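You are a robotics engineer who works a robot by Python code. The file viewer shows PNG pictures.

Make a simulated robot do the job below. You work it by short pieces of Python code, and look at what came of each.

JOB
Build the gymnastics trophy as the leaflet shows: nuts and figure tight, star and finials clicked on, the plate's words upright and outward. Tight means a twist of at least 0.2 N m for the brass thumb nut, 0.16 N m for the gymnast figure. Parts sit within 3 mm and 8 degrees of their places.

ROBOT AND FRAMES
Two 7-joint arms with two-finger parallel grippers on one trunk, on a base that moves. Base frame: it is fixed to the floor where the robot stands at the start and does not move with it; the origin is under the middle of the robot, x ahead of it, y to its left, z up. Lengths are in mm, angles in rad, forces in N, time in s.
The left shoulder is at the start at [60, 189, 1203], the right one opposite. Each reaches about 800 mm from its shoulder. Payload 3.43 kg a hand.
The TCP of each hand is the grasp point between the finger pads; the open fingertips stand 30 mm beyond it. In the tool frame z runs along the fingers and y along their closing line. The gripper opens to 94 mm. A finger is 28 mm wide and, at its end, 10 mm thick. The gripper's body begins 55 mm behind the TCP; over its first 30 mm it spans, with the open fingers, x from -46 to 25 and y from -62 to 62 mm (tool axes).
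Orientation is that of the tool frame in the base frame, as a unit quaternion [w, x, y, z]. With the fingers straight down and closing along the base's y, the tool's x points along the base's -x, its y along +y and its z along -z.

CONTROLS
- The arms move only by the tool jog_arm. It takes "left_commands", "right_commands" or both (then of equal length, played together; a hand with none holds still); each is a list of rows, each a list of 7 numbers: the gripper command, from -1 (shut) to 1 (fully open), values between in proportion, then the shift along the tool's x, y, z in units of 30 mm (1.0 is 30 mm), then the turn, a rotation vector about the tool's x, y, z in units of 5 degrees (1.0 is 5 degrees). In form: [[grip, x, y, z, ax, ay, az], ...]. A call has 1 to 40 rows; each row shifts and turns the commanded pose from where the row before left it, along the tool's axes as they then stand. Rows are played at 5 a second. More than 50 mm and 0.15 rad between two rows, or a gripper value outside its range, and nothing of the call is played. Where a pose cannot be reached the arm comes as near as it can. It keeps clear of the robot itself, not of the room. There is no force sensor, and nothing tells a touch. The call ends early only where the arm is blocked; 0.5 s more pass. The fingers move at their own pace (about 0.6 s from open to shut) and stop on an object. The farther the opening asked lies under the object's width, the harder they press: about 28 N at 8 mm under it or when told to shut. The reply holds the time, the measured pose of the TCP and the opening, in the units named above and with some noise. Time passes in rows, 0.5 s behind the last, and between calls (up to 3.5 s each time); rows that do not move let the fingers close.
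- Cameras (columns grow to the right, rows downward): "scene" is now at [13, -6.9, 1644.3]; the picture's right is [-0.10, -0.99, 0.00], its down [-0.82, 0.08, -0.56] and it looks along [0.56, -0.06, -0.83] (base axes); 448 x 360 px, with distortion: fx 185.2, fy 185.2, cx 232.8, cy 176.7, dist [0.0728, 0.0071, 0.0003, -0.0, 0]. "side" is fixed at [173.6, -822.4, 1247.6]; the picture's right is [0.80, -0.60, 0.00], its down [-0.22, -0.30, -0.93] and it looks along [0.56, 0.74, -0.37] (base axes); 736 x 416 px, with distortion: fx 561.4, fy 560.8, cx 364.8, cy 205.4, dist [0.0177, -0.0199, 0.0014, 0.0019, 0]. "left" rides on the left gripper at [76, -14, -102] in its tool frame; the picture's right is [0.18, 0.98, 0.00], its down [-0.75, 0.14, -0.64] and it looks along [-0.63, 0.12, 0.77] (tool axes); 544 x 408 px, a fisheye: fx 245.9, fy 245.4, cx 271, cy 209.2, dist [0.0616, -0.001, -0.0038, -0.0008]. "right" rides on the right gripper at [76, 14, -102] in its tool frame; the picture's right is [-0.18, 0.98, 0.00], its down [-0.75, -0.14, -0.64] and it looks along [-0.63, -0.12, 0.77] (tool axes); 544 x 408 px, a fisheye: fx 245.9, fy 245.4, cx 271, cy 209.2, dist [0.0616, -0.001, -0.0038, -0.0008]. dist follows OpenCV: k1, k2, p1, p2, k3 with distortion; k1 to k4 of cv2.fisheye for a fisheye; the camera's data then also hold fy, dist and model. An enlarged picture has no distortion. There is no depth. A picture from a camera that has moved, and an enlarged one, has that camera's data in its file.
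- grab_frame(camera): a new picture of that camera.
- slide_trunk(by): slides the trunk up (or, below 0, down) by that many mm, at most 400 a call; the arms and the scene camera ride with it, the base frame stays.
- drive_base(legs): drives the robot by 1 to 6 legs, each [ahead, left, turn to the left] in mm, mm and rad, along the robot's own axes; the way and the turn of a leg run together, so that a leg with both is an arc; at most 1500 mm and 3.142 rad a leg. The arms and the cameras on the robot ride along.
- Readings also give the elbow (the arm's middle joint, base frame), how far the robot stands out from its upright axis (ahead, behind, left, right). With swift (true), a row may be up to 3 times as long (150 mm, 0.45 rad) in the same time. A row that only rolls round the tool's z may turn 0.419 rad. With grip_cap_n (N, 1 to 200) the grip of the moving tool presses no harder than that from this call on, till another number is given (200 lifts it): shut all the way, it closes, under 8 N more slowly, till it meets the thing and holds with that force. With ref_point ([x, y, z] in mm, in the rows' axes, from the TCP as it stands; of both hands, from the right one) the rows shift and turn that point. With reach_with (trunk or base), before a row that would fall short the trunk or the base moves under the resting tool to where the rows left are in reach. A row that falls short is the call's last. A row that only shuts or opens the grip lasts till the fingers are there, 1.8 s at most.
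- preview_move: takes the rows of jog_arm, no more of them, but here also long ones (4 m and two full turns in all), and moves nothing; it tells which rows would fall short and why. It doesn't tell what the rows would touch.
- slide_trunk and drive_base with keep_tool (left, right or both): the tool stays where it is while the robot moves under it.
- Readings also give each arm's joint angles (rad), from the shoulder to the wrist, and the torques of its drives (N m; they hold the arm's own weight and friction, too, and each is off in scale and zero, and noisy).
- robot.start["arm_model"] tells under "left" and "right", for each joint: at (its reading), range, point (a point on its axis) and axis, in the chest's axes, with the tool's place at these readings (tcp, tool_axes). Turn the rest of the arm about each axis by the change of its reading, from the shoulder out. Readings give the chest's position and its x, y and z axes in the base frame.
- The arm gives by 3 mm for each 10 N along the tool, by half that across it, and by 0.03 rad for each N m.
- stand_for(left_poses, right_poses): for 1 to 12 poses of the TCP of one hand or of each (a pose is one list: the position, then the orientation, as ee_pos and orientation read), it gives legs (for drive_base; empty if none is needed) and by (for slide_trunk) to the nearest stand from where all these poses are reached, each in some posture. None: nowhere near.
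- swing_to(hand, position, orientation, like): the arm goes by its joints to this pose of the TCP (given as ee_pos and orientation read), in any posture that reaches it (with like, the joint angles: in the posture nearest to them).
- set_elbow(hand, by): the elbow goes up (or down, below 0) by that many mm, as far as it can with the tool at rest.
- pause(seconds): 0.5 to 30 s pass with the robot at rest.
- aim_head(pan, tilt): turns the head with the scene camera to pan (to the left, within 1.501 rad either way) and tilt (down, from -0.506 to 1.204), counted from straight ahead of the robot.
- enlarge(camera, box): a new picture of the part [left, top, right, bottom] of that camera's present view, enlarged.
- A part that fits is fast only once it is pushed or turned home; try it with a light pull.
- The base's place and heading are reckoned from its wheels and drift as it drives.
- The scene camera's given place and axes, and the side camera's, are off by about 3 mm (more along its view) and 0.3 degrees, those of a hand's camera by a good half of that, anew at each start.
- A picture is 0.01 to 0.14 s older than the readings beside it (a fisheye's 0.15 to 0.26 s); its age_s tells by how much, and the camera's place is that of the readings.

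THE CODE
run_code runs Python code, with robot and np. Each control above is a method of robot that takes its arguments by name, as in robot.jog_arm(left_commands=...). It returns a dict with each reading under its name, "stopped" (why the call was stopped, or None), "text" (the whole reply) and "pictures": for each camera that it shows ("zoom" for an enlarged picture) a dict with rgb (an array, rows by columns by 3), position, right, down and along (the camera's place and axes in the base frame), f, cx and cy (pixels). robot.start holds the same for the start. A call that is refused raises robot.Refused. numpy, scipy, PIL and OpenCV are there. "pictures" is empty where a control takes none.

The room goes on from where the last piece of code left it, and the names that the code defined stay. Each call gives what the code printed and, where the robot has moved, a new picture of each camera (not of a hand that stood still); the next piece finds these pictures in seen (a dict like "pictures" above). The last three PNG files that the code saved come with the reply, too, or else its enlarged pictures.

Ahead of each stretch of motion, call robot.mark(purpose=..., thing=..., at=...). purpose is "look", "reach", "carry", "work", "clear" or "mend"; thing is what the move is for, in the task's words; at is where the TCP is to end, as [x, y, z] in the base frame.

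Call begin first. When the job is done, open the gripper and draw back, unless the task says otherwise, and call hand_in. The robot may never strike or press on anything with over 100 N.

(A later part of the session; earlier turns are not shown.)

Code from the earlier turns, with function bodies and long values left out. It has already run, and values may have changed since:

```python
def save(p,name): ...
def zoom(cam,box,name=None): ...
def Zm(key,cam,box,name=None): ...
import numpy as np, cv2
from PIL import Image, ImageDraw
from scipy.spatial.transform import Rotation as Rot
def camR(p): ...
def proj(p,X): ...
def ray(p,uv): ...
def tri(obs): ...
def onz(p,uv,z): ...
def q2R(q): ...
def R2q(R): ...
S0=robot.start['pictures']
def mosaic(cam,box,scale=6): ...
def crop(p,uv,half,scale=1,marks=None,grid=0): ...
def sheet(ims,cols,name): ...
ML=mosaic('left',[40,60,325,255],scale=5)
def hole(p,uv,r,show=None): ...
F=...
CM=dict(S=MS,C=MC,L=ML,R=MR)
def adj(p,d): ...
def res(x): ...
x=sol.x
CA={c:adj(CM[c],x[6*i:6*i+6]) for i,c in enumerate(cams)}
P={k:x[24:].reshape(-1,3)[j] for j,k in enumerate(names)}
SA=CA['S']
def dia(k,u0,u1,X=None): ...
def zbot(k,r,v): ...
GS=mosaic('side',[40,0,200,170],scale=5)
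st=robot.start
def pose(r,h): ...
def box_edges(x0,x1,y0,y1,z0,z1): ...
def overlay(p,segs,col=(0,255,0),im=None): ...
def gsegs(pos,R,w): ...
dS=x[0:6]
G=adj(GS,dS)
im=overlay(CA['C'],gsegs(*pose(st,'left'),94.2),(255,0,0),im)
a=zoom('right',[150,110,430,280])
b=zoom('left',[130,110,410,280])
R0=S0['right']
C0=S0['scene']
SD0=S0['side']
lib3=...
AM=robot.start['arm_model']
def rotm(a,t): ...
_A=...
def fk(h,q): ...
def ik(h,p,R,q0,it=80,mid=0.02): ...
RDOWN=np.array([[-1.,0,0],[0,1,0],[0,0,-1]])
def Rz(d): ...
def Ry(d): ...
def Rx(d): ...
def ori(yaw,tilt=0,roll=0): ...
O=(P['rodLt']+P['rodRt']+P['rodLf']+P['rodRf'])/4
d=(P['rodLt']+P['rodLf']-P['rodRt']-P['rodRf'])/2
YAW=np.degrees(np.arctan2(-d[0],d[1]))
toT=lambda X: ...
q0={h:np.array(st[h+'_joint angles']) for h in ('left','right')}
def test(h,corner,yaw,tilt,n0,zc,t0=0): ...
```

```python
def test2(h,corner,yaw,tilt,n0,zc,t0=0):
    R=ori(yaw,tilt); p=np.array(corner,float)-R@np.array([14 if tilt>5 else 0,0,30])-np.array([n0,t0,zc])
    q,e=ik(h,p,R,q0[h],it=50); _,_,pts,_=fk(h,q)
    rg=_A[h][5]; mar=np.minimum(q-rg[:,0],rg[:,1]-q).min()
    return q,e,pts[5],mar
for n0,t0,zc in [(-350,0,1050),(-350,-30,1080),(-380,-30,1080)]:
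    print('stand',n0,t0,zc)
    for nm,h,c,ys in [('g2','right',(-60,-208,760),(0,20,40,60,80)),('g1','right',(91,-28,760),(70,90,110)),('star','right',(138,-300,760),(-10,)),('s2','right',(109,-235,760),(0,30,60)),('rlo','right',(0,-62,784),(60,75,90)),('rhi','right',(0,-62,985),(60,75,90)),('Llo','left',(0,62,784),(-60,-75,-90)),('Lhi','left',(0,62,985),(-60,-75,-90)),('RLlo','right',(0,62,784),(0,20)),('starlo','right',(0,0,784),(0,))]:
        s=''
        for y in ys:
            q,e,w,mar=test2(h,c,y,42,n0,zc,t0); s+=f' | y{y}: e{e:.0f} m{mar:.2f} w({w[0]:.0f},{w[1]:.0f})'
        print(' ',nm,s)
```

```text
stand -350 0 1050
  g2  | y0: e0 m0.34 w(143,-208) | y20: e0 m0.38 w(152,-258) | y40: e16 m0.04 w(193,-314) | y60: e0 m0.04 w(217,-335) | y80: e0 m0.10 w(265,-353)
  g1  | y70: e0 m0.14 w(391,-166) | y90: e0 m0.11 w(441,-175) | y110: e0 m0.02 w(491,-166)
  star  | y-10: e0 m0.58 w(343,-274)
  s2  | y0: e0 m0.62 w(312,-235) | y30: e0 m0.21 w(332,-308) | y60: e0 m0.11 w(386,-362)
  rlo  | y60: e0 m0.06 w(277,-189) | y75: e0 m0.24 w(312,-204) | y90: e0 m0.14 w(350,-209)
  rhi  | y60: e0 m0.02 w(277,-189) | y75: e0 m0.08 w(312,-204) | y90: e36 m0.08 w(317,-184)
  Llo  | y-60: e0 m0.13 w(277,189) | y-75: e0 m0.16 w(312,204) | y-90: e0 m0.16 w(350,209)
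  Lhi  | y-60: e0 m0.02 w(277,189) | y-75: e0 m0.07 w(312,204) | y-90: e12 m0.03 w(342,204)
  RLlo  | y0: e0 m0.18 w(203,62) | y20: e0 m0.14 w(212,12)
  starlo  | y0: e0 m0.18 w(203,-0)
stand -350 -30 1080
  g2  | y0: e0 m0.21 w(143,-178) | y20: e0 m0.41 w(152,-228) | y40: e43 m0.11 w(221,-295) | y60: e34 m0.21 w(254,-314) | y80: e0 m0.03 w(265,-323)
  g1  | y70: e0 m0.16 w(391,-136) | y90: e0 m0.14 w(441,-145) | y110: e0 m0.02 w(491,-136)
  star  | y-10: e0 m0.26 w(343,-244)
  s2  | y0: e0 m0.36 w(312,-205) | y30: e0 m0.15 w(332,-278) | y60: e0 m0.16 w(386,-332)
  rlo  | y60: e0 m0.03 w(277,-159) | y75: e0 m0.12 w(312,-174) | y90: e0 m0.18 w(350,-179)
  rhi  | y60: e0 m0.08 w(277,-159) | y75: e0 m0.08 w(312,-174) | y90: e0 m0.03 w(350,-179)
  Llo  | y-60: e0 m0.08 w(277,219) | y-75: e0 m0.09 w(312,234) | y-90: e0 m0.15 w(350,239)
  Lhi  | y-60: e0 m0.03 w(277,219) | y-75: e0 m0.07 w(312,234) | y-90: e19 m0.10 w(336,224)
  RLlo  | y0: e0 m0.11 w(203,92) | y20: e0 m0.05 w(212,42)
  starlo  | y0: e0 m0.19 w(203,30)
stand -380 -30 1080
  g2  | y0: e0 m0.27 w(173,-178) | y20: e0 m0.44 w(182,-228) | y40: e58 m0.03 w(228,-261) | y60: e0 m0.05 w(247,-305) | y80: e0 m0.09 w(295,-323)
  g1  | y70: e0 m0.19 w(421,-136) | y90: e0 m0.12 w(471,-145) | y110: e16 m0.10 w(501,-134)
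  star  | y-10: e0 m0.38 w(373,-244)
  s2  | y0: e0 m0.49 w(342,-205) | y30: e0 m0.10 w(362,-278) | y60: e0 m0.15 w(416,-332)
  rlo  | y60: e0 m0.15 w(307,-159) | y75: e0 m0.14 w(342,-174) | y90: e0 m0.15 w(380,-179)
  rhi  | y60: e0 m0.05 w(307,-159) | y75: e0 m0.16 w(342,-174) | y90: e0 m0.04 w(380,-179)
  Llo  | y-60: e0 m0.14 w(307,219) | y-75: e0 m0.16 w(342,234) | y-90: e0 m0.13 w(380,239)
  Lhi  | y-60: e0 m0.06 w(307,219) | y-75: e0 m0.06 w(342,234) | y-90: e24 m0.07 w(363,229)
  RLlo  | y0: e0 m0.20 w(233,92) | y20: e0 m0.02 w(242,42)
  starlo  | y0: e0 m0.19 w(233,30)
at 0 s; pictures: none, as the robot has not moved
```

```python
lib4=r'''
from scipy.spatial.transform import Slerp
def rows_from(p0,R0,seq):
    rows=[]; p=np.array(p0,float); R=R0
    for (pn,Rn,g) in seq:
        s=R.T@(pn-p)/30; a=np.degrees(Rot.from_matrix(R.T@Rn).as_rotvec())/5
        rows.append([float(np.clip(g,-1,1))]+[float(v) for v in s]+[float(v) for v in a]); p=pn; R=Rn
    return rows
def gw(w): return w/47-1
def W(p=None,R=None,g=None,r=30,v=44,w=0.135): return dict(p=p,R=R,g=g,r=r,v=v,w=w)
def plan(p0,R0,g0,wps,acc=14):
    Ps=[np.array(p0,float)]; Rs=[R0]; Gs=[g0]
    for w in wps:
        Ps.append(Ps[-1] if w['p'] is None else np.array(w['p'],float)); Rs.append(Rs[-1] if w['R'] is None else w['R']); Gs.append(Gs[-1] if w['g'] is None else w['g'])
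    n=len(wps); rv=[Rot.from_matrix(Rs[i].T@Rs[i+1]).as_rotvec() for i in range(n)]
    L=[max(np.linalg.norm(Ps[i+1]-Ps[i]),np.linalg.norm(rv[i])*250,1e-3) for i in range(n)]; S=np.r_[0,np.cumsum(L)]
    rad=[0]+[min(wps[i]['r'],L[i]*(0.5 if i>0 else 0.9),L[i+1]*(0.5 if i<n-2 else 0.9)) for i in range(n-1)]+[0]
    def prog(s):
        f=np.zeros(n)
        for i in range(n):
            a,b=S[i],S[i+1]; ra,rb=rad[i],rad[i+1]
            def ramp(x,r): return 0 if x<=-r else (x if x>=r else (x+r)**2/(4*r))
            f[i]=(ramp(s-a,ra)-ramp(s-b,rb))/L[i]
        return f
    def at(s):
        f=prog(s); p=Ps[0]+sum(f[i]*(Ps[i+1]-Ps[i]) for i in range(n)); R=Rs[0]
        for i in range(n):
            if f[i]>0: R=R@Rot.from_rotvec(rv[i]*f[i]).as_matrix()
        return p,R,Gs[0]+sum(f[i]*(Gs[i+1]-Gs[i]) for i in range(n))
    N=max(20,int(S[-1]/1.5)); ss=np.linspace(0,S[-1],N+1); ds=ss[1]; vm=np.zeros(N+1)
    for k,s in enumerate(ss):
        i=min(np.searchsorted(S,s,side='right')-1,n-1); w=wps[i]
        vm[k]=min(w['v']*L[i]/max(np.linalg.norm(Ps[i+1]-Ps[i]),1e-6),w['w']*L[i]/max(np.linalg.norm(rv[i]),1e-6),46)
        for j in range(1,n):
            if abs(s-S[j])<=max(rad[j],ds):
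                d1=(Ps[j]-Ps[j-1])/L[j-1]; d2=(Ps[j+1]-Ps[j])/L[j]; dv=np.linalg.norm(d2-d1)
                vm[k]=min(vm[k],max(3,np.sqrt(acc*1.5*2*rad[j]/max(dv,1e-3))))
    vm[0]=vm[-1]=min(2,vm[0],vm[-1])
    for k in range(1,N+1): vm[k]=min(vm[k],np.sqrt(vm[k-1]**2+2*acc*ds))
    for k in range(N-1,-1,-1): vm[k]=min(vm[k],np.sqrt(vm[k+1]**2+2*acc*0.7*ds))
    t=np.r_[0,np.cumsum(2*ds/(vm[1:]+vm[:-1]))]; m=max(1,int(np.ceil(t[-1])))
    return [at(s) for s in np.interp(np.linspace(0,t[-1],m+1)[1:],t,ss)]
'''
open('lib4.py','w').write(lib4); exec(lib4)
def tcp_for(corner,yaw,tilt):
    R=ori(yaw,tilt); return np.array(corner,float)-R@np.array([14 if tilt>5 else 0,0,30]),R
def prev(h,poses,n0=-340,t0=0,zc=1100):
    p0,R0=pose(st,h); seq=[]
    for c,y,t in poses:
        p,R=tcp_for(c,y,t); seq.append((p-np.array([n0,t0,zc-1202.1]),R,0))
    r=robot.preview_move(**{h+'_commands':rows_from(p0,R0,seq)}); return r
r=prev('right',[((-60,-208,900),75,42),((-60,-208,760),75,42),((-60,-208,990),75,42),((0,-62,990),75,42),((0,-62,784),75,42)]); print(r)
for zc in (1050,1100,1150):
  print(zc,prev('right',[((-60,-208,900),80,42),((-60,-208,760),80,42),((-60,-208,990),80,42),((0,-62,990),75,42),((0,-62,784),75,42),((91,-150,900),80,42),((91,-28,760),80,42)],zc=zc)['text'])
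```

```text
{'stopped': None, 'text': 'right hand would fall short: row 3 (row 3: joint 4, 6 at its end (1 is at the shoulder); short by 10.0 mm and 0.0 rad; another posture of the arm reaches the last pose; with reach_with the robot looks for a place from which the rows are in reach)', 'right hand would fall short': 'row 3 (row 3: joint 4, 6 at its end (1 is at the shoulder); short by 10.0 mm and 0.0 rad; another posture of the arm reaches the last pose; with reach_with the robot looks for a place from which the rows are in reach)', 'pictures': {}}
1050 right hand would fall short: row 3, 4 (row 3: joint 4, 6 at its end (1 is at the shoulder); short by 69.0 mm and 0.0 rad; another posture of the arm reaches the last pose; with reach_with the robot looks for a place from which the rows are in reach)
1100 right hand would fall short: row 3 (row 3: joint 4, 6 at its end (1 is at the shoulder); short by 20.0 mm and 0.0 rad; another posture of the arm reaches the last pose; with reach_with the robot looks for a place from which the rows are in reach)
1150 every row is in reach
at 0 s; pictures: scene, side
```

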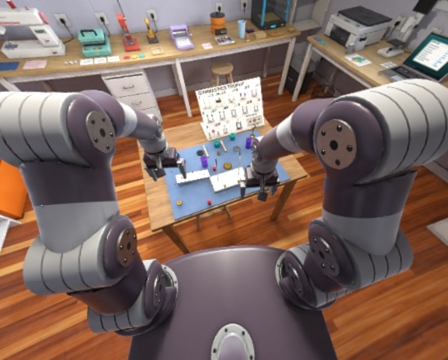

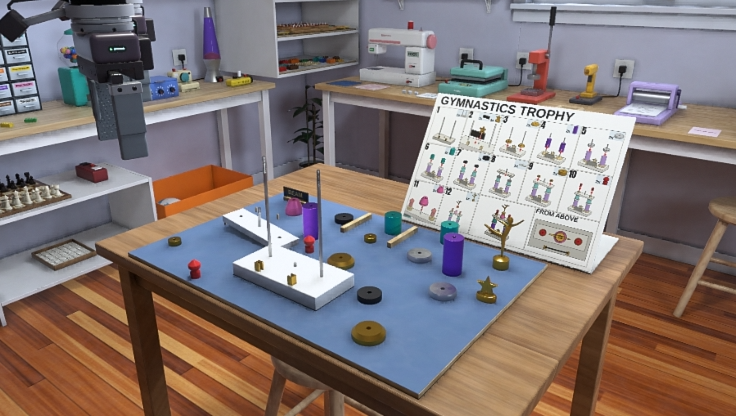

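```python
tests={
'plate':('left',[((267,268,900),-90,0),((267,268,776),-90,0),((267,268,900),-90,0),((-43,0,1000),-90,0),((-43,0,800),-90,0)]),
'star':('right',[((138,-300,900),0,0),((138,-300,760),0,0),((0,0,1000),0,0),((0,0,784),0,0)]),
'fig':('right',[((261,-270,900),0,0),((261,-270,777),0,0),((0,0,1010),0,0)]),
'left tilt':('left',[((148,96,900),-60,42),((148,96,800),-60,42),((148,96,1040),-60,42),((0,62,1040),-75,42),((0,62,830),-75,42)]),
'right tilt hi':('right',[((190,-208,900),60,42),((190,-208,800),60,42),((190,-208,1040),60,42),((0,-62,1040),75,42),((0,-62,830),75,42)]),
'right on L':('right',[((100,-28,1000),80,42),((0,62,990),60,42),((0,62,784),30,42),((0,62,784),0,42)]),
'near':('left',[((-43,292,760),0,0),((-103,147,900),-60,0),((-103,147,765),-60,0)]),
'teal2':('right',[((298,-141,900),0,20),((298,-141,778),0,20),((271,-22,778),0,20)]),
}
for k,(h,ps) in tests.items(): print(k,prev(h,ps,zc=1150)['text'])
# star arm tips, in table frame
for z in (788,790,792): print(z,[toT(onz(SA,uv,z)) for uv in [(2020,843),(2025,837),(2142,874),(2147,868)]])
print('star top',toT(onz(SA,(2083,820),803.8)),toT(onz(SA,(2089,812),803.8)))
zb=798.6
print('brL',[toT(onz(SA,uv,zb)) for uv in [(685,734),(714,720),(694.5,736.5),(721,724),(711,743.5),(716.5,740),(732.5,732.5),(738.5,729.5)]])
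print('brL bottom',toT(onz(SA,(714,792),782.6)))
print('brR',[toT(onz(SA,uv,zb)) for uv in [(909.5,825.5),(938,811),(882,815),(889,811.5),(903.5,803),(910,799.5),(898.5,820.5),(920,808.5)]])
print('brR bottom',toT(onz(SA,(912,875),782.6)),toT(onz(SA,(940,860),782.6)))
print('plate',[toT(onz(SA,uv,790.3)) for uv in [(860,279),(865,277),(1006,320),(1011,318.5)]])
sheet([crop(ML,(1878,1410),(100,60),5,grid=20),crop(ML,(640,1305),(70,60),5,grid=20)],2,'a.png')
```

```text
plate left hand would fall short: row 1, 3 (row 1: joint 6 at its end (1 is at the shoulder); short by 10.0 mm and 0.07 rad; another posture of the arm reaches the last pose; with reach_with the robot looks for a place from which the rows are in reach)
star every row is in reach
fig every row is in reach
left tilt every row is in reach
right tilt hi every row is in reach
right on L right hand would fall short: row 3, 4 (row 3: joint 2, 5, 7 at its end (1 is at the shoulder); short by 120.0 mm and 0.314 rad; the last pose is in reach with the trunk moved by -100.0 mm; with reach_with the robot looks for a place from which the rows are in reach)
near left hand would fall short: row 2, 3 (row 2: the arm would meet the robot's body; short by 29.0 mm and 0.14 rad; another posture of the arm reaches the last pose; with reach_with the robot looks for a place from which the rows are in reach)
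teal2 every row is in reach
788 [array([ 139.89, -281.2 ,  788.  ]), array([ 143.8 , -280.75,  788.  ]), array([ 144.51, -315.42,  788.  ]), array([ 148.38, -315.1 ,  788.  ])]
790 [array([ 136.55, -282.71,  790.  ]), array([ 140.45, -282.27,  790.  ]), array([ 141.15, -316.79,  790.  ]), array([ 145.  , -316.47,  790.  ])]
792 [array([ 133.21, -284.23,  792.  ]), array([ 137.09, -283.79,  792.  ]), array([ 137.79, -318.16,  792.  ]), array([ 141.63, -317.84,  792.  ])]
star top [ 135.37 -300.96  803.8 ] [ 140.47 -300.27  803.8 ]
brL [array([-53.41,  45.08, 798.6 ]), array([-42.3 ,  44.99, 798.6 ]), array([-52.82,  41.75, 798.6 ]), array([-42.81,  41.51, 798.6 ]), array([-52.92,  34.77, 798.6 ]), array([-50.48,  35.12, 798.6 ]), array([-44.47,  34.93, 798.6 ]), array([-42.12,  34.94, 798.6 ])]
brL bottom [-52.62  35.42 782.6 ]
brR [array([-53.16, -44.04, 798.6 ]), array([-42.5 , -44.53, 798.6 ]), array([-53.48, -33.91, 798.6 ]), array([-50.89, -34.03, 798.6 ]), array([-44.96, -33.78, 798.6 ]), array([-42.42, -33.8 , 798.6 ]), array([-52.96, -39.69, 798.6 ]), array([-44.47, -39.6 , 798.6 ])]
brR bottom [-52.44 -43.26 782.6 ] [-41.74 -43.61 782.6 ]
plate [array([270.7 , 298.72, 790.3 ]), array([273.63, 298.83, 790.3 ]), array([271.47, 219.95, 790.3 ]), array([273.89, 219.55, 790.3 ])]
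at 0 s; pictures: scene, side, a.png
```

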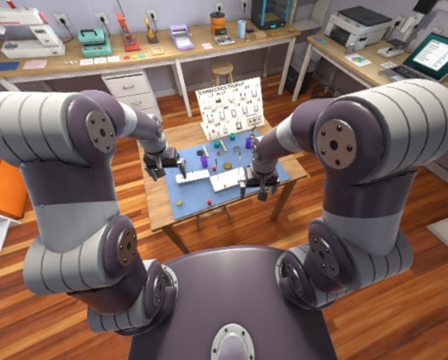

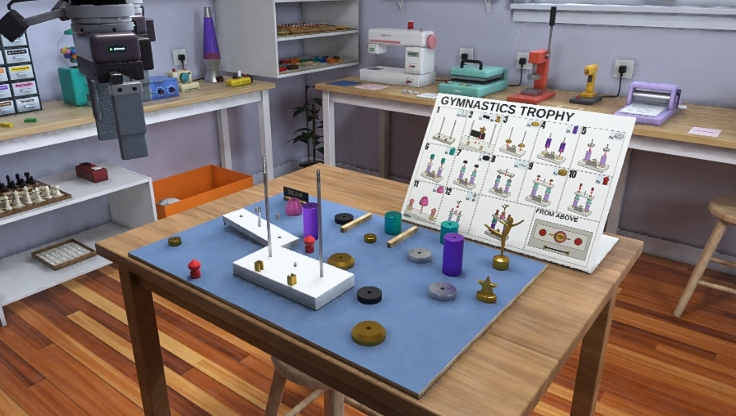

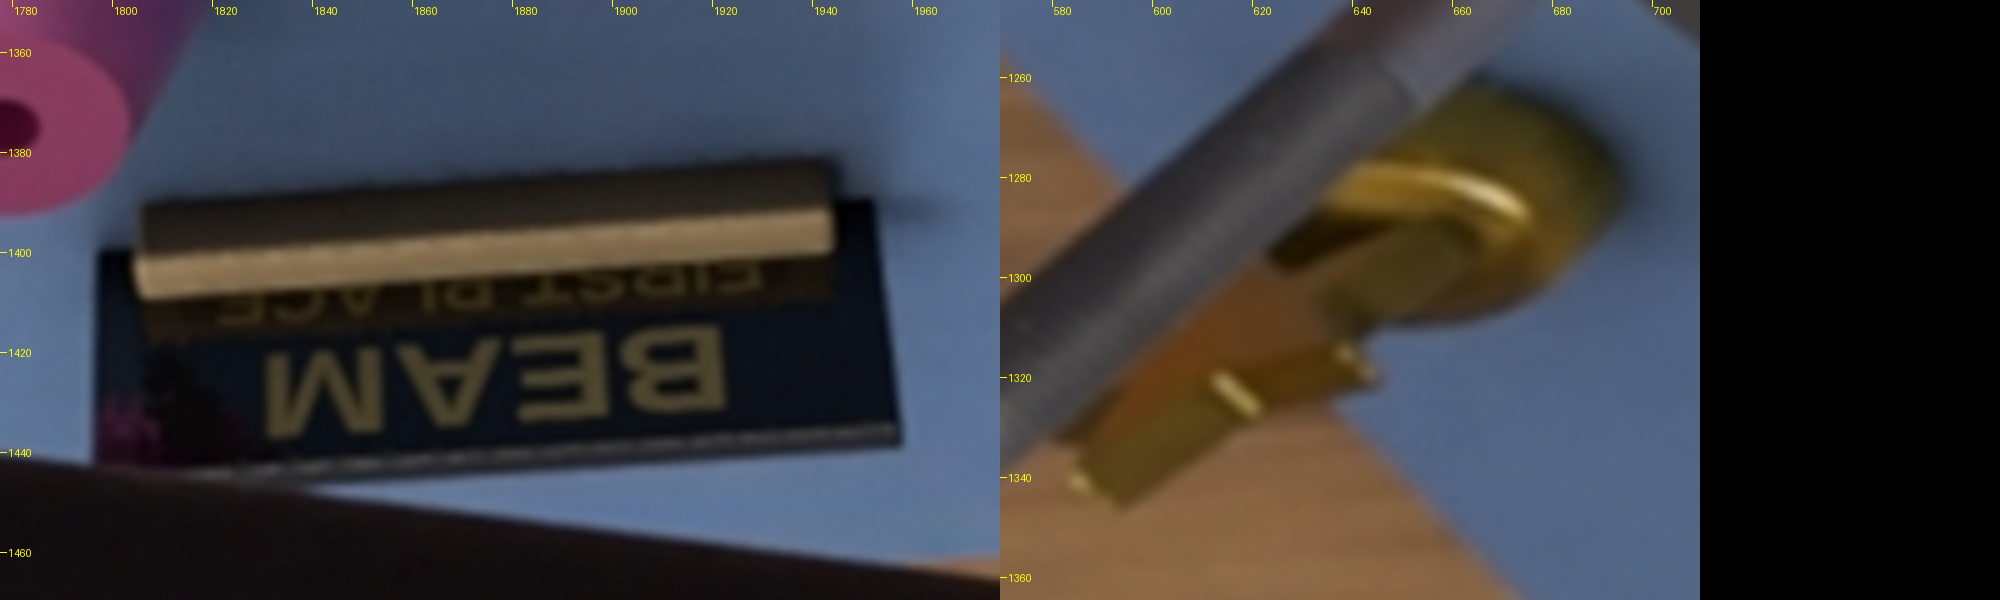

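```python
tgt=O+Rz(YAW)@np.array([-335,0,0]); th=np.radians(YAW)
al=(Rz(-YAW/2)@tgt)[:2]*(th/2)/np.sin(th/2); print(tgt,al)
robot.mark(purpose='reach',thing='star and plate',at=[float(v) for v in O+Rz(YAW)@np.array([-8,-124,1041])])
r=robot.drive_base(legs=[[float(al[0]),float(al[1]),float(th)]]); print(r['text'])
r=robot.slide_trunk(by=-52); print(r['text']); last=r
```

```text
[ 275.86 -136.33    0.  ] [ 254.89 -174.19]
clock: 2.7
left_ee_pos: [633.5, 158.6, 1097.3]
left_orientation: [0.0, -0.141, 0.99, 0.0]
left_width: 94.2
left_joint angles: [-0.014, 0.267, 0.274, 1.831, 0.0, 0.77, 0.014]
left_joint torques: [-0.93, -10.64, -7.57, -3.04, 0.08, -0.12, -0.08]
left_elbow: [428.5, 100.2, 1473.7]
right_ee_pos: [623.5, -165.7, 1094.4]
right_orientation: [-0.001, -0.141, 0.99, 0.001]
right_width: 93.9
right_joint angles: [-0.237, 0.073, 0.223, 2.239, 0.0, 0.606, 0.237]
right_joint torques: [-0.25, -7.71, -7.95, -2.84, -0.1, 0.0, 0.22]
right_elbow: [460.7, -257.8, 1502.6]
trunk travel left (down, up): [-775.0, 215.0]
robot x, y, heading: [269.6, -140.5, 0.282]
stands out: [474.0, 261.0, 266.0, 268.0]
chest position: [274.6, -136.6, 1201.8]
chest axes: [[0.9605, 0.2783, -0.0011], [-0.2783, 0.9605, -0.0002], [0.001, 0.0005, 1.0]]
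head pan, tilt: [-0.101, 0.97]
clock: 3.9
left_ee_pos: [633.7, 159.5, 1046.1]
left_orientation: [0.0, -0.141, 0.99, 0.0]
left_width: 94.2
left_joint angles: [-0.012, 0.276, 0.262, 1.836, 0.0, 0.768, 0.012]
left_joint torques: [-0.65, -9.99, -7.24, -3.13, 0.05, -0.1, -0.01]
left_elbow: [428.9, 100.8, 1420.7]
right_ee_pos: [623.2, -165.0, 1043.4]
right_orientation: [-0.001, -0.141, 0.99, 0.001]
right_width: 93.9
right_joint angles: [-0.237, 0.068, 0.234, 2.231, 0.0, 0.611, 0.237]
right_joint torques: [0.17, -7.07, -7.64, -3.34, -0.06, -0.02, 0.17]
right_elbow: [462.3, -258.6, 1452.8]
trunk travel left (down, up): [-723.0, 267.0]
robot x, y, heading: [269.5, -140.5, 0.282]
stands out: [474.0, 261.0, 266.0, 268.0]
chest position: [273.9, -136.3, 1150.7]
chest axes: [[0.9605, 0.2783, -0.0009], [-0.2783, 0.9605, -0.0001], [0.0008, 0.0004, 1.0]]
head pan, tilt: [-0.101, 0.97]
at 4 s; pictures: scene, right, left, side
```

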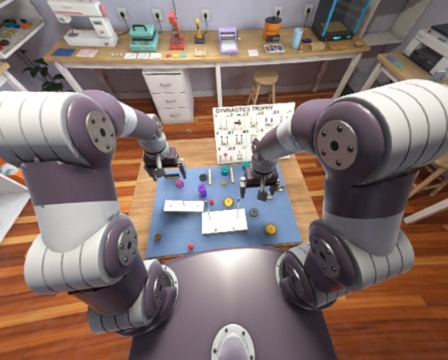

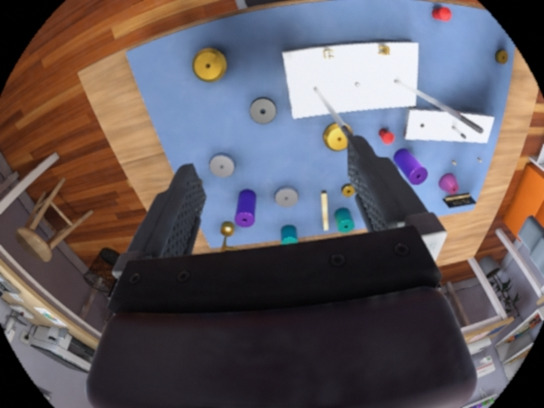

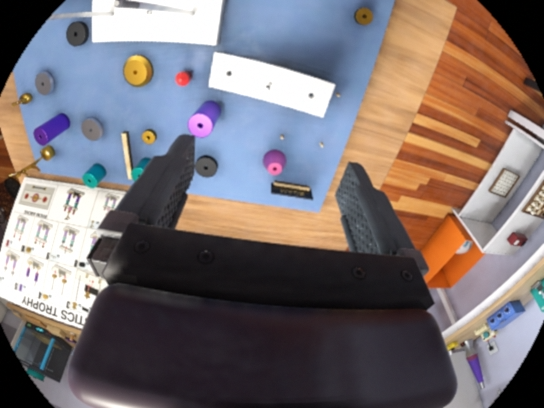

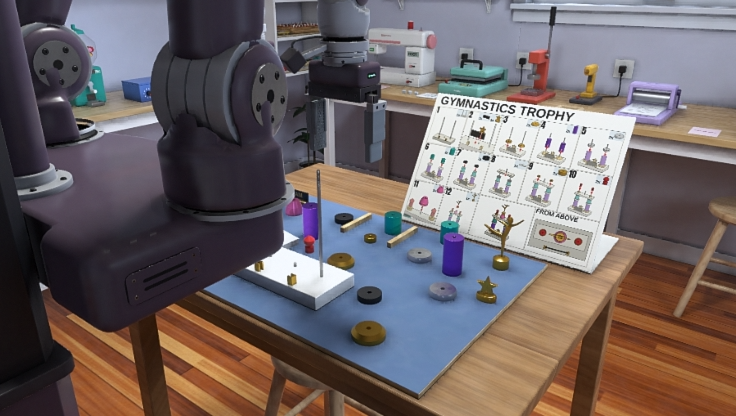

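```python
lib5=r'''
from scipy.ndimage import map_coordinates, gaussian_filter
RT=Rz(-YAW)
SIZE={'side':(736,416),'scene':(448,360),'left':(544,408),'right':(544,408)}
CAL=dict(side=np.zeros(6),scene=np.zeros(6),left=np.zeros(6),right=np.zeros(6),odo=np.zeros(4))
def rep2T(X,odo=None):
    odo=CAL['odo'] if odo is None else odo
    return Rz(np.degrees(odo[3]))@(RT@(np.array(X,float)-O))+odo[:3]
def repR2T(R,odo=None):
    odo=CAL['odo'] if odo is None else odo
    return Rz(np.degrees(odo[3]))@RT@R
def T2rep(X):
    odo=CAL['odo']; return RT.T@(Rz(-np.degrees(odo[3]))@(np.array(X,float)-odo[:3]))+O
def camT(p,cam,cal=None,epoch=1,nz=None):
    cal=CAL if cal is None else cal
    d=cal[cam]; R=camR(p); pos=np.array(p['position'])+R.T@d[:3]; R=Rot.from_rotvec(d[3:6]).as_matrix()@R
    odo=cal['odo'] if (epoch==1 and cam!='side') else np.zeros(4)
    pos=rep2T(pos,odo); R=repR2T(R.T,odo).T
    if nz is not None: pos=pos+nz[:3]; R=R@Rot.from_rotvec(nz[3:]).as_matrix().T
    q=dict(p); q['position']=pos; q['right'],q['down'],q['along']=R; q['raw']={k:v for k,v in p.items() if k!='rgb'}; q['cam']=cam
    return q
_full={}
def full(cam,fresh=False):
    key=(cam,last['clock'])
    if fresh or key not in _full: _full[key]=robot.grab_frame(camera=cam)['pictures'][cam]
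    return _full[key]
def look(cam,X,half=25,minbox=None):
    p=camT(full(cam),cam); X=np.array(X,float); c=(X-p['position'])@camR(p).T
    if c[2]<5: return None
    uv=proj(p,X)[0]; Wd,H=SIZE[cam]
    if not(3<uv[0]<Wd-3 and 3<uv[1]<H-3): return None
    hp=max(half/np.linalg.norm(c)*p['f']*1.1,{'side':35,'scene':30,'left':38,'right':38}[cam] if minbox is None else minbox)
    b=[max(0,uv[0]-hp),max(0,uv[1]-hp),min(Wd,uv[0]+hp),min(H,uv[1]+hp)]
    z=robot.enlarge(camera=cam,box=[float(v) for v in b])['pictures']['zoom']
    return camT(z,cam)
def samp(p,X,img=None):
    uv=proj(p,X.reshape(-1,3)); img=p['rgb'] if img is None else img
    if img.ndim==2: return map_coordinates(img,[uv[:,1],uv[:,0]],order=1,mode='nearest').reshape(X.shape[:-1])
    return np.stack([map_coordinates(img[...,c].astype(float),[uv[:,1],uv[:,0]],order=1,mode='nearest') for c in range(3)],-1).reshape(X.shape[:-1]+(3,))
def rect(p,X,half,res=0.2,Rp=None):
    g=np.arange(-half,half+1e-6,res); a,b=np.meshgrid(-g,-g,indexing='ij'); L=np.stack([a,b,0*a],-1)
    if Rp is not None: L=L@Rp.T
    return Image.fromarray(np.clip(samp(p,np.array(X)+L),0,255).astype(np.uint8))
def findhole(p,X,r,search=4,Rp=None):
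    g=np.log(p['rgb'].astype(float).mean(2)+12); X=np.array(X,float); Rp=np.eye(3) if Rp is None else Rp
    a=np.linspace(0,2*np.pi,32,endpoint=False); U=np.c_[np.cos(a),np.sin(a),0*a]@Rp.T
    def sc(cs):
        C=X+np.c_[cs,np.zeros(len(cs))]@Rp.T
        o=sum(samp(p,C[:,None]+U*(r+e),g) for e in (0.25,0.6,1.0))/3; i=sum(samp(p,C[:,None]+U*(r-e),g) for e in (0.25,0.6,1.0))/3
        return o-i
    c=np.zeros(2)
    for st_,rg in ((0.4,search),(0.08,0.5)):
        gx=np.arange(-rg,rg+1e-6,st_); cs=np.array([[x,y] for x in gx for y in gx])+c; s=sc(cs); k=np.argmax(np.sign(s).__mul__(np.abs(s)**0.7).mean(1)); c=cs[k]
    Xh=X+Rp@np.r_[c,0]; return Xh,proj(p,Xh)[0],float(s[k].mean()),float(np.percentile(s[k],15))
OBS=[]; FR={}
def addobs(p,name,uv,sig,epoch=1,fid=None):
    fid=(p['cam'],last['clock'] if epoch else -1) if fid is None else fid
    if p['cam']=='side': fid=('side',0)
    OBS.append(dict(raw=p['raw'],cam=p['cam'],name=name,uv=np.array(uv,float),sig=sig,epoch=epoch,fid=fid))
HR=dict(nut1=3.15,nut2=3.15,slabL=4.1,slabR=4.1,purple1=4,purple2=4,teal1=4,teal2=4,black1=4,black2=4,silver1=4,silver2=4,gold1=3.8,gold2=3.8,cone=4)
def survey(cam,names,search=4,add=True,show=None,thr=0.04):
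    ims=[]; out={}
    for k in names:
        p=look(cam,PT[k],12)
        if p is None: continue
        d=PT[k]-p['position']; 
        if -d[2]/np.linalg.norm(d)<0.3: continue
        Xh,uv,s,s15=findhole(p,PT[k],HR[k],search); ok=s15>thr and s15>0.25*s
        out[k]=(np.round(Xh-PT[k],1)[:2].tolist(),round(s,2),round(s15,2),ok)
        if ok and add: addobs(p,k,uv,max(0.6,0.12*p['f']/np.linalg.norm(d)))
        if show:
            im=rect(p,Xh,10,0.2); dr=ImageDraw.Draw(im); dr.text((1,1),k+(' ok' if ok else ''),fill=(255,255,0)); dr.ellipse([49,49,51,51],fill=(0,255,0)); ims.append(im)
    if show and ims: sheet(ims,8,show)
    return out
def bundle(verbose=True):
    from scipy.sparse import lil_matrix
    names=sorted({o['name'] for o in OBS}); fids=sorted({o['fid'] for o in OBS if o['cam']!='side'},key=str)
    cams=['side','scene','left','right']; ni={k:28+3*i for i,k in enumerate(names)}; fi={f:28+3*len(names)+6*i for i,f in enumerate(fids)}
    x0=np.r_[np.concatenate([CAL[c] for c in cams]),CAL['odo'],np.concatenate([PT[k] for k in names]),np.concatenate([FR.get(f,np.zeros(6)) for f in fids])]
    pr=np.r_[[3,3,4,.005,.005,.005]*2,[2,2,2,.004,.004,.004]*2,[8,8,0.3,.01],np.full(3*len(names),1e4),np.tile([.35,.35,.35,.001,.001,.001],len(fids))]
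    mu=np.zeros(len(x0)); mu[28:28+3*len(names)]=x0[28:28+3*len(names)]
    def one(o,x):
        cal={o['cam']:x[6*cams.index(o['cam']):][:6],'odo':x[24:28]}
        X=x[ni[o['name']]:][:3]
        if 'tool' in o:
            d=cal[o['cam']]; R=camR(o['raw']); q=dict(o['raw']); q['position']=np.array(q['position'])+R.T@d[:3]; q['right'],q['down'],q['along']=Rot.from_rotvec(d[3:6]).as_matrix()@R
            return (proj(q,o['tool'][0]+o['tool'][1]@(X*o['tool'][2]))[0]-o['uv'])/o['sig']
        q=camT(o['raw'],o['cam'],cal,o['epoch'],x[fi[o['fid']]:][:6] if o['fid'] in fi else None)
        return (proj(q,X)[0]-o['uv'])/o['sig']
    x=x0.copy(); st_=np.where(pr<0.1,1e-5,1e-2)
    for it in range(4):
        J=np.zeros((2*len(OBS),len(x))); r=np.zeros(2*len(OBS))
        for j,o in enumerate(OBS):
            r0=one(o,x); w=1/np.sqrt(1+(r0@r0)/6); c=6*cams.index(o['cam'])
            idx=list(range(c,c+6))+list(range(ni[o['name']],ni[o['name']]+3))+([24,25,26,27] if o['epoch'] else [])+(list(range(fi[o['fid']],fi[o['fid']]+6)) if o['fid'] in fi else [])
            for i in idx:
                x[i]+=st_[i]; J[2*j:2*j+2,i]=w*(one(o,x)-r0)/st_[i]; x[i]-=st_[i]
            r[2*j:2*j+2]=w*r0; o['res']=r0
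        A=J.T@J+np.diag(1/pr**2); dx=-np.linalg.solve(A,J.T@r+(x-mu)/pr**2); x+=dx
        if np.abs(dx/st_).max()<3: break
    sd=np.sqrt(np.diag(np.linalg.inv(A)))
    for i,c in enumerate(cams): CAL[c]=x[6*i:6*i+6].copy()
    CAL['odo']=x[24:28].copy()
    for k in names: PT[k]=x[ni[k]:][:3].copy()
    for f in fids: FR[f]=x[fi[f]:][:6].copy()
    if verbose:
        print('rms',np.sqrt(np.mean(r**2)).round(2),'n',len(OBS),'bad',[(o['fid'],o['name'],o['res'].round(1).tolist()) for o in OBS if np.linalg.norm(o['res'])>3.5])
        for i,c in enumerate(cams): print(c,CAL[c][:3],np.degrees(CAL[c][3:]),'sd',sd[6*i:6*i+3])
        print('odo',CAL['odo'][:3],np.degrees(CAL['odo'][3]).round(3),sd[24:27])
'''
open('lib5.py','w').write(lib5); exec(lib5)
PT={k:toT(P[k]) for k in P}
cn=dict(S='side',C='scene',L='left',R='right')
for k in F:
    for c in F[k]:
        sg=ps[c]*(1 if k in HR else 2)
        if k=='black1' and c=='L': sg=3
        addobs(camT(CM[c],cn[c],epoch=0),k,F[k][c],sg,epoch=0)
bundle()
for cam,nm in (('scene','a.png'),('left','b.png'),('right','c.png')):
    print(cam,survey(cam,list(HR),search=9,add=False,show=nm))
```

```text
Traceback (most recent call last):
  File "code19", line 117, in <module>
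    sg=ps[c]*(1 if k in HR else 2)
       ~~^^^
TypeError: list indices must be integers or slices, not str
at 4 s; pictures: none, as the robot has not moved
```

```python
OBS.clear()
psg=dict(S=0.8,C=0.6,L=1.0,R=1.0)
for k in F:
    for c in F[k]:
        sg=psg[c]*(1 if k in HR else 2)
        if k=='black1' and c=='L': sg=3
        addobs(camT(CM[c],cn[c],epoch=0),k,F[k][c],sg,epoch=0)
bundle()
for cam,nm in (('scene','a.png'),('left','b.png'),('right','c.png')):
    print(cam,survey(cam,list(HR),search=9,add=False,show=nm))
```

```text
rms 0.34 n 90 bad []
side [-1.82  0.82 -1.34] [-0.17  0.1   0.11] sd [2.31 2.24 3.04]
scene [-0.17 -1.19 -0.76] [-0.05 -0.08  0.23] sd [2.36 2.12 2.46]
left [-0.66  0.6  -0.01] [0.02 0.03 0.03] sd [1.65 1.54 1.45]
right [ 0.39 -0.45  0.44] [-0.11 -0.04  0.01] sd [1.56 1.56 1.45]
odo [0. 0. 0.] 0.0 [8.  8.  0.3]
scene {'nut1': ([-1.7, 0.5], 0.34, 0.22, True), 'nut2': ([-1.3, -0.2], 0.78, 0.73, True), 'slabL': ([-1.2, 0.3], 0.58, 0.5, True), 'slabR': ([-1.0, 0.0], 0.69, 0.62, True), 'purple1': ([-1.0, -0.2], 0.59, 0.53, True), 'purple2': ([-6.5, 3.9], 0.13, 0.05, True), 'teal1': ([-1.3, -0.3], 0.49, 0.44, True), 'teal2': ([-1.3, -0.1], 0.44, 0.38, True), 'black1': ([-1.3, -0.2], 0.68, 0.58, True), 'black2': ([-1.3, 0.0], 0.78, 0.38, True), 'silver1': ([-2.1, 9.4], 0.23, 0.05, False), 'silver2': ([-0.5, -0.1], 0.2, 0.14, True), 'gold1': ([-0.8, 0.1], 0.53, 0.48, True), 'gold2': ([-0.7, -0.2], 0.51, 0.43, True), 'cone': ([-0.7, 0.5], 0.38, 0.34, True)}
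left {'nut1': ([0.6, 0.6], 0.48, 0.21, True), 'nut2': ([0.7, -0.3], 1.05, 0.84, True), 'slabL': ([0.8, 0.5], 0.68, 0.32, True), 'slabR': ([0.7, 0.3], 0.93, 0.63, True), 'purple1': ([0.8, 0.3], 0.94, 0.89, True), 'purple2': ([0.6, -0.9], 0.4, 0.16, True), 'teal1': ([0.9, -0.2], 0.19, -0.11, False), 'teal2': ([0.9, -0.8], 0.49, 0.34, True), 'black1': ([0.8, -0.1], 1.17, 1.09, True), 'black2': ([0.7, 0.0], 0.61, 0.49, True), 'silver1': ([0.7, -0.5], 0.22, 0.13, True), 'silver2': ([1.1, -0.4], 0.22, 0.16, True), 'gold1': ([1.1, 0.3], 0.39, 0.25, True), 'cone': ([1.1, 0.5], 0.49, 0.35, True)}
right {'nut1': ([0.4, 1.3], 0.41, 0.34, True), 'nut2': ([0.6, 0.6], 0.88, 0.74, True), 'slabL': ([5.3, 8.4], 0.3, -0.11, False), 'slabR': ([0.7, 1.1], 0.8, 0.65, True), 'purple1': ([0.8, 1.0], 0.51, 0.39, True), 'purple2': ([0.3, 0.3], 0.63, 0.55, True), 'teal1': ([0.9, 0.6], 0.55, 0.47, True), 'teal2': ([1.3, 0.2], 0.24, -0.06, False), 'black1': ([6.4, 0.3], 0.08, 0.03, False), 'black2': ([0.5, 1.1], 0.74, 0.42, True), 'silver1': ([1.0, 0.6], 0.2, 0.03, False), 'silver2': ([1.4, 0.7], 0.2, -0.05, False), 'gold1': ([0.8, 1.0], 0.49, 0.36, True), 'gold2': ([0.7, 1.1], 0.75, 0.4, True), 'cone': ([1.1, 1.2], 0.35, 0.32, True)}
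at 4 s; pictures: a.png, b.png, c.png
```

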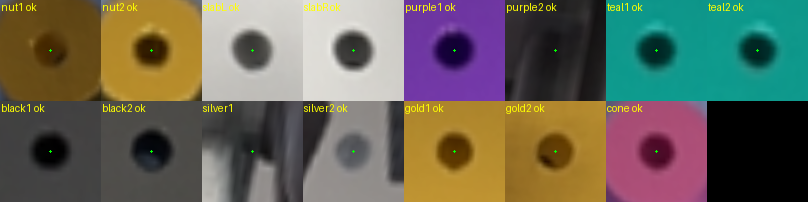

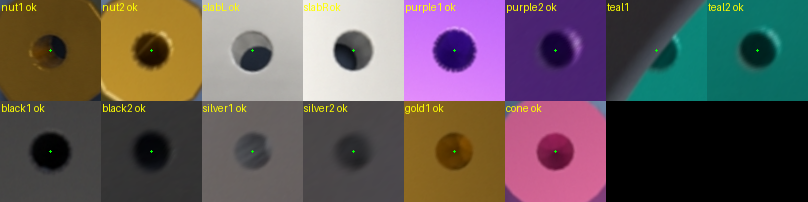

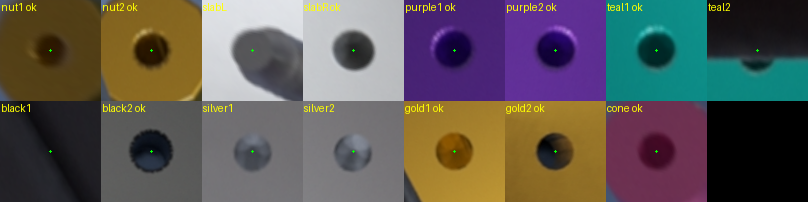

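```python
for cam,skip in (('scene',['purple2','silver1']),('left',['teal1']),('right',['slabL','teal2','black1'])):
    survey(cam,[k for k in HR if k not in skip],search=2.5)
bundle()
def poseT(h,r=None):
    r=last if r is None else r
    p,R=pose(r,h); return rep2T(p),repR2T(R)
ims=[]
for h in ('left','right'):
    p,R=poseT(h); w=last[h+'_width']
    cp=camT(full(h),h); print(h,'cam in tool',R.T@(cp['position']-p),'raw',pose(last,h)[1].T@(np.array(full(h)['position'])-pose(last,h)[0]), 'start',pose(st,h)[1].T@(np.array(S0[h]['position'])-pose(st,h)[0]))
    for s in (-1,1):
        z=look(h,p+R@np.array([4,s*w/2,24]),18)
        ims.append(overlay(z,gsegs(p,R,w)[:24]))
sheet(ims,2,'a.png')
a=look('right',[138,-300,780],35); b=look('scene',[138,-300,780],35); c=look('left',[272,259,780],55)
sheet([Image.fromarray(i['rgb']) for i in (a,b,c)],3,'b.png')
```

```text
rms 0.33 n 126 bad []
side [-1.63  0.67 -1.71] [-0.19  0.1   0.09] sd [2.15 1.99 2.79]
scene [-1.89 -0.61  0.08] [-0.13 -0.14  0.2 ] sd [1.97 1.76 2.17]
left [-1.05  0.45 -0.32] [ 0.06 -0.05  0.01] sd [1.51 1.38 1.4 ]
right [ 0.21 -0.21  0.54] [-0.11 -0.08  0.02] sd [1.32 1.3  1.29]
odo [-0.25 -0.49 -0.06] 0.011 [1.16 0.96 0.28]
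left cam in tool [  75.81  -14.28 -103.53] raw [  76.13  -13.27 -103.  ] start [  76.9  -11.7 -102. ]
right cam in tool [  75.9    14.26 -101.49] raw [  76.13   14.09 -102.04] start [  77.12   13.9  -103.89]
at 4 s; pictures: a.png, b.png
```

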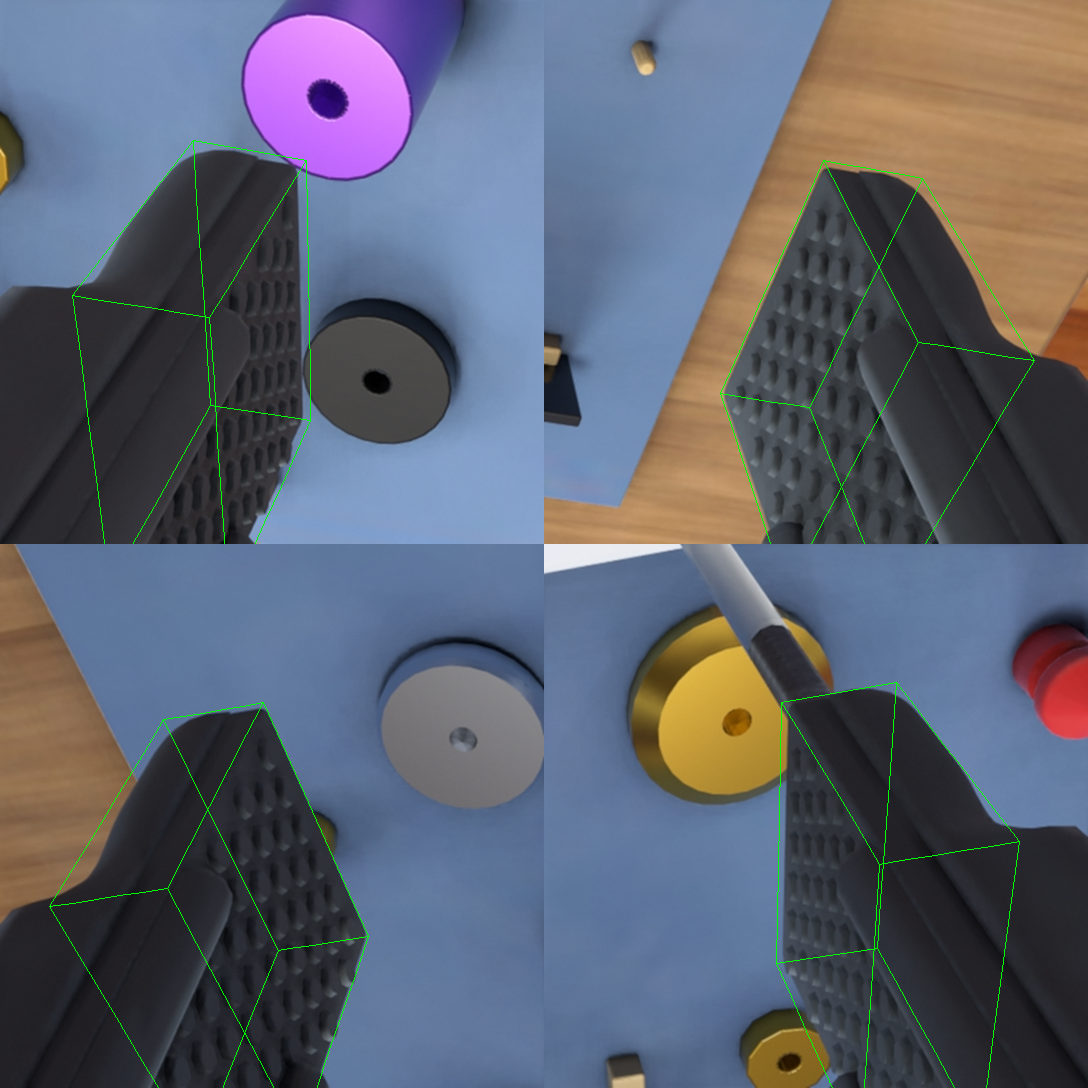

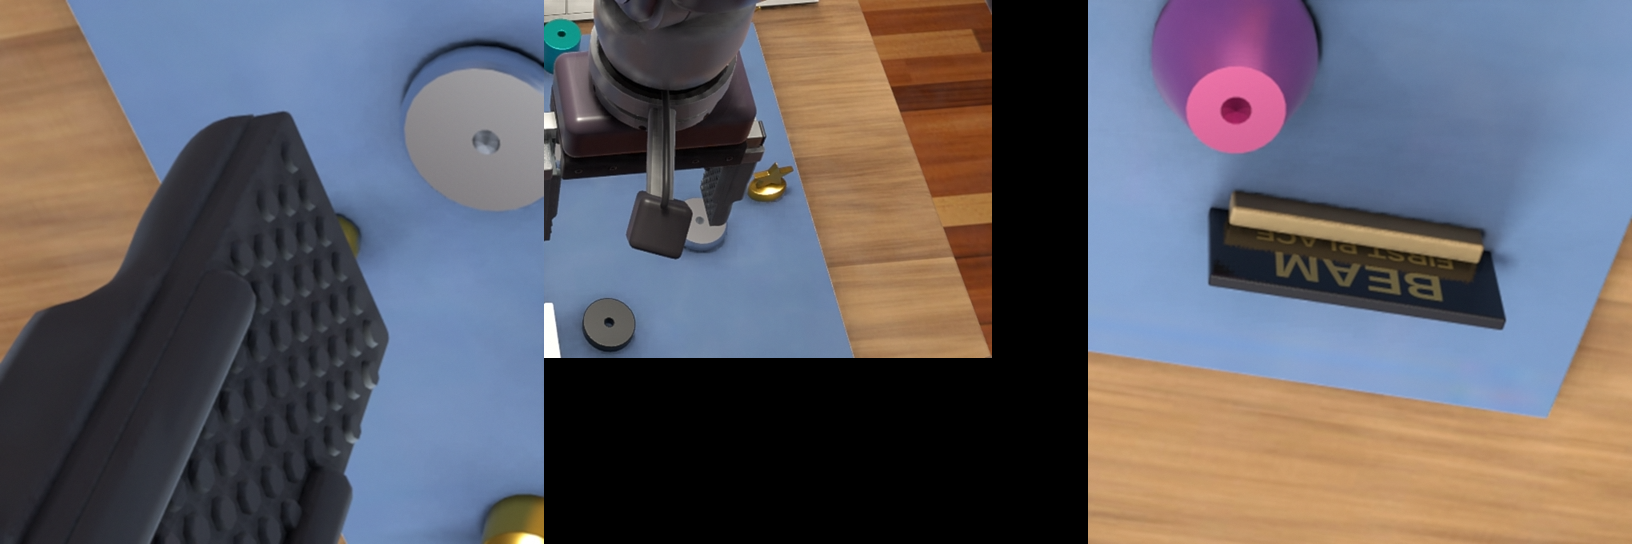

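```python
MOUNT={'left':[],'right':[]}
def note_mount(r):
    for h in ('left','right'):
        c=full(h,True); p,R=pose(r,h); MOUNT[h].append((R.T@(np.array(c['position'])-p),Rot.from_matrix(R.T@camR(c).T)))
for h in ('left','right'):
    p,R=pose(st,h); c=S0[h]; MOUNT[h].append((R.T@(np.array(c['position'])-p),Rot.from_matrix(R.T@camR(c).T)))
note_mount(last)
for i in range(4):
    last=robot.pause(seconds=0.5); note_mount(last)
    print(last['clock'],last['left_ee_pos'],full('left')['position'],last['right_ee_pos'],full('right')['position'],full('right')['along']*100,full('scene')['position'],last['left_joint torques'][4:],last['right_joint torques'][4:])
for h in MOUNT:
    a=np.array([m[0] for m in MOUNT[h]]); Rm=Rot.concatenate([m[1] for m in MOUNT[h]]).mean(); print(h,a.mean(0),a.std(0)); print(np.round(Rm.as_matrix().T,4).tolist())
```

```text
4.4 [633.7, 159.5, 1045.9] [ 564.4  125.5 1148.9] [623.3, -165.0, 1043.2] [ 546.5 -172.9 1145.4] [ 63.9    6.23 -76.67] [ 288.2 -140.  1592.3] [0.06, 0.03, -0.01] [-0.03, 0.16, 0.16]
4.9 [633.8, 159.5, 1045.8] [ 564.4  125.5 1148.9] [623.4, -165.0, 1043.1] [ 546.6 -172.9 1145.4] [ 63.9    6.23 -76.68] [ 288.4 -139.9 1592.3] [0.09, -0.1, -0.02] [-0.07, 0.09, 0.21]
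5.5 [634.0, 159.6, 1045.7] [ 564.7  125.6 1148.7] [623.6, -164.9, 1043.0] [ 546.8 -172.8 1145.3] [ 63.87   6.22 -76.69] [ 288.5 -139.9 1592.3] [0.09, -0.06, -0.05] [-0.09, 0.09, 0.18]
6.0 [634.0, 159.5, 1045.6] [ 564.7  125.6 1148.7] [623.6, -164.9, 1043.0] [ 546.8 -172.8 1145.3] [ 63.88   6.22 -76.69] [ 288.5 -139.9 1592.3] [0.09, -0.04, -0.05] [-0.05, 0.08, 0.19]
left [  76.21  -13.01 -102.87] [0.31 0.59 0.39]
[[0.1832, 0.9831, -0.0004], [-0.7543, 0.1403, -0.6413], [-0.6304, 0.1178, 0.7673]]
right [  76.29   14.06 -102.4 ] [0.37 0.07 0.67]
[[-0.1845, 0.9828, 0.0018], [-0.7522, -0.14, -0.6439], [-0.6325, -0.1201, 0.7651]]
at 6 s; pictures: scene, side
```

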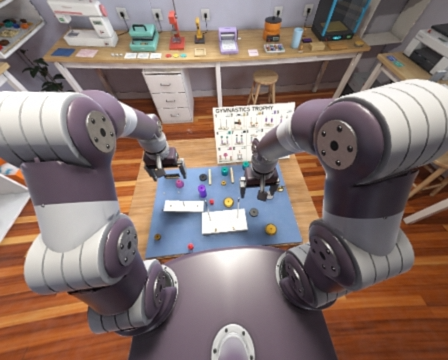

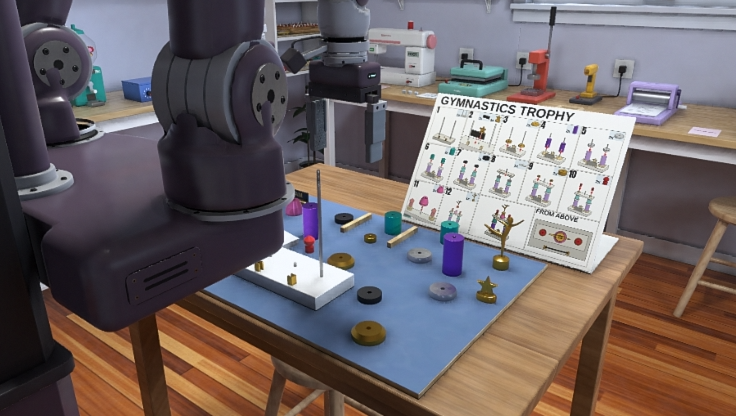

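```python
lib6=r'''
def mountR(h):
    s=1 if h=='left' else -1; a=np.radians(10.6)*s; b=np.radians(40)
    right=np.array([np.sin(a),np.cos(a),0]); rad=np.array([np.cos(a),-np.sin(a),0]); along=-rad*np.sin(b)+np.array([0,0,np.cos(b)])
    return np.array([right,np.cross(along,right),along])
MP={'left':np.array([76,-14.2,-102.3]),'right':np.array([76,14.2,-102.3])}
def toolraw(h,c=None):
    c=full(h) if c is None else c
    R=camR(c).T@mountR(h); return np.array(c['position'])-R@MP[h],R
def tool(h):
    p,R=toolraw(h); return rep2T(p),repR2T(R)
def ang(R1,R2): return np.degrees(Rot.from_matrix(R1@R2.T).as_rotvec())
'''
open('lib6.py','w').write(lib6); exec(lib6)
ims=[]; FZ={}
for h in ('left','right'):
    p,R=tool(h); w=last[h+'_width']; print(h,p,poseT(h)[0],ang(R,poseT(h)[1]),ang(R,RDOWN))
    for s in (-1,1):
        z=look(h,p+R@np.array([4,s*w/2,24]),18); FZ[h,s]=z
        for xx in (14,-14):
            uv=proj(z,p+R@np.array([xx,s*w/2,30]))[0]
            z2=dict(z); z2['rgb']=np.clip(z['rgb'].astype(float)*1.6,0,255).astype(np.uint8)
            ims.append(crop(z2,uv,30,4,marks=[uv],grid=10)); print(h,s,xx,uv,z['f'])
sheet(ims,4,'a.png')
```

```text
left [  90.64  185.37 1046.19] [  90.84  184.42 1045.54] [ 0.    0.11 -0.04] [0.01 0.11 0.08]
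left -1 14 [306.35 159.06] 1517.8
left -1 -14 [309.97 421.27] 1517.8
left 1 14 [279.47 161.2 ] 1561.0
left 1 -14 [174.78 393.62] 1561.0
right [  -9.15 -124.78 1042.84] [  -9.06 -124.39 1042.94] [-0.13 -0.02 -0.03] [0.   0.07 0.09]
right -1 14 [263.35 159.59] 1565.5
right -1 -14 [367.89 393.47] 1565.5
right 1 14 [237.62 158.13] 1515.7
right 1 -14 [232.88 420.34] 1515.7
at 6 s; pictures: a.png
```

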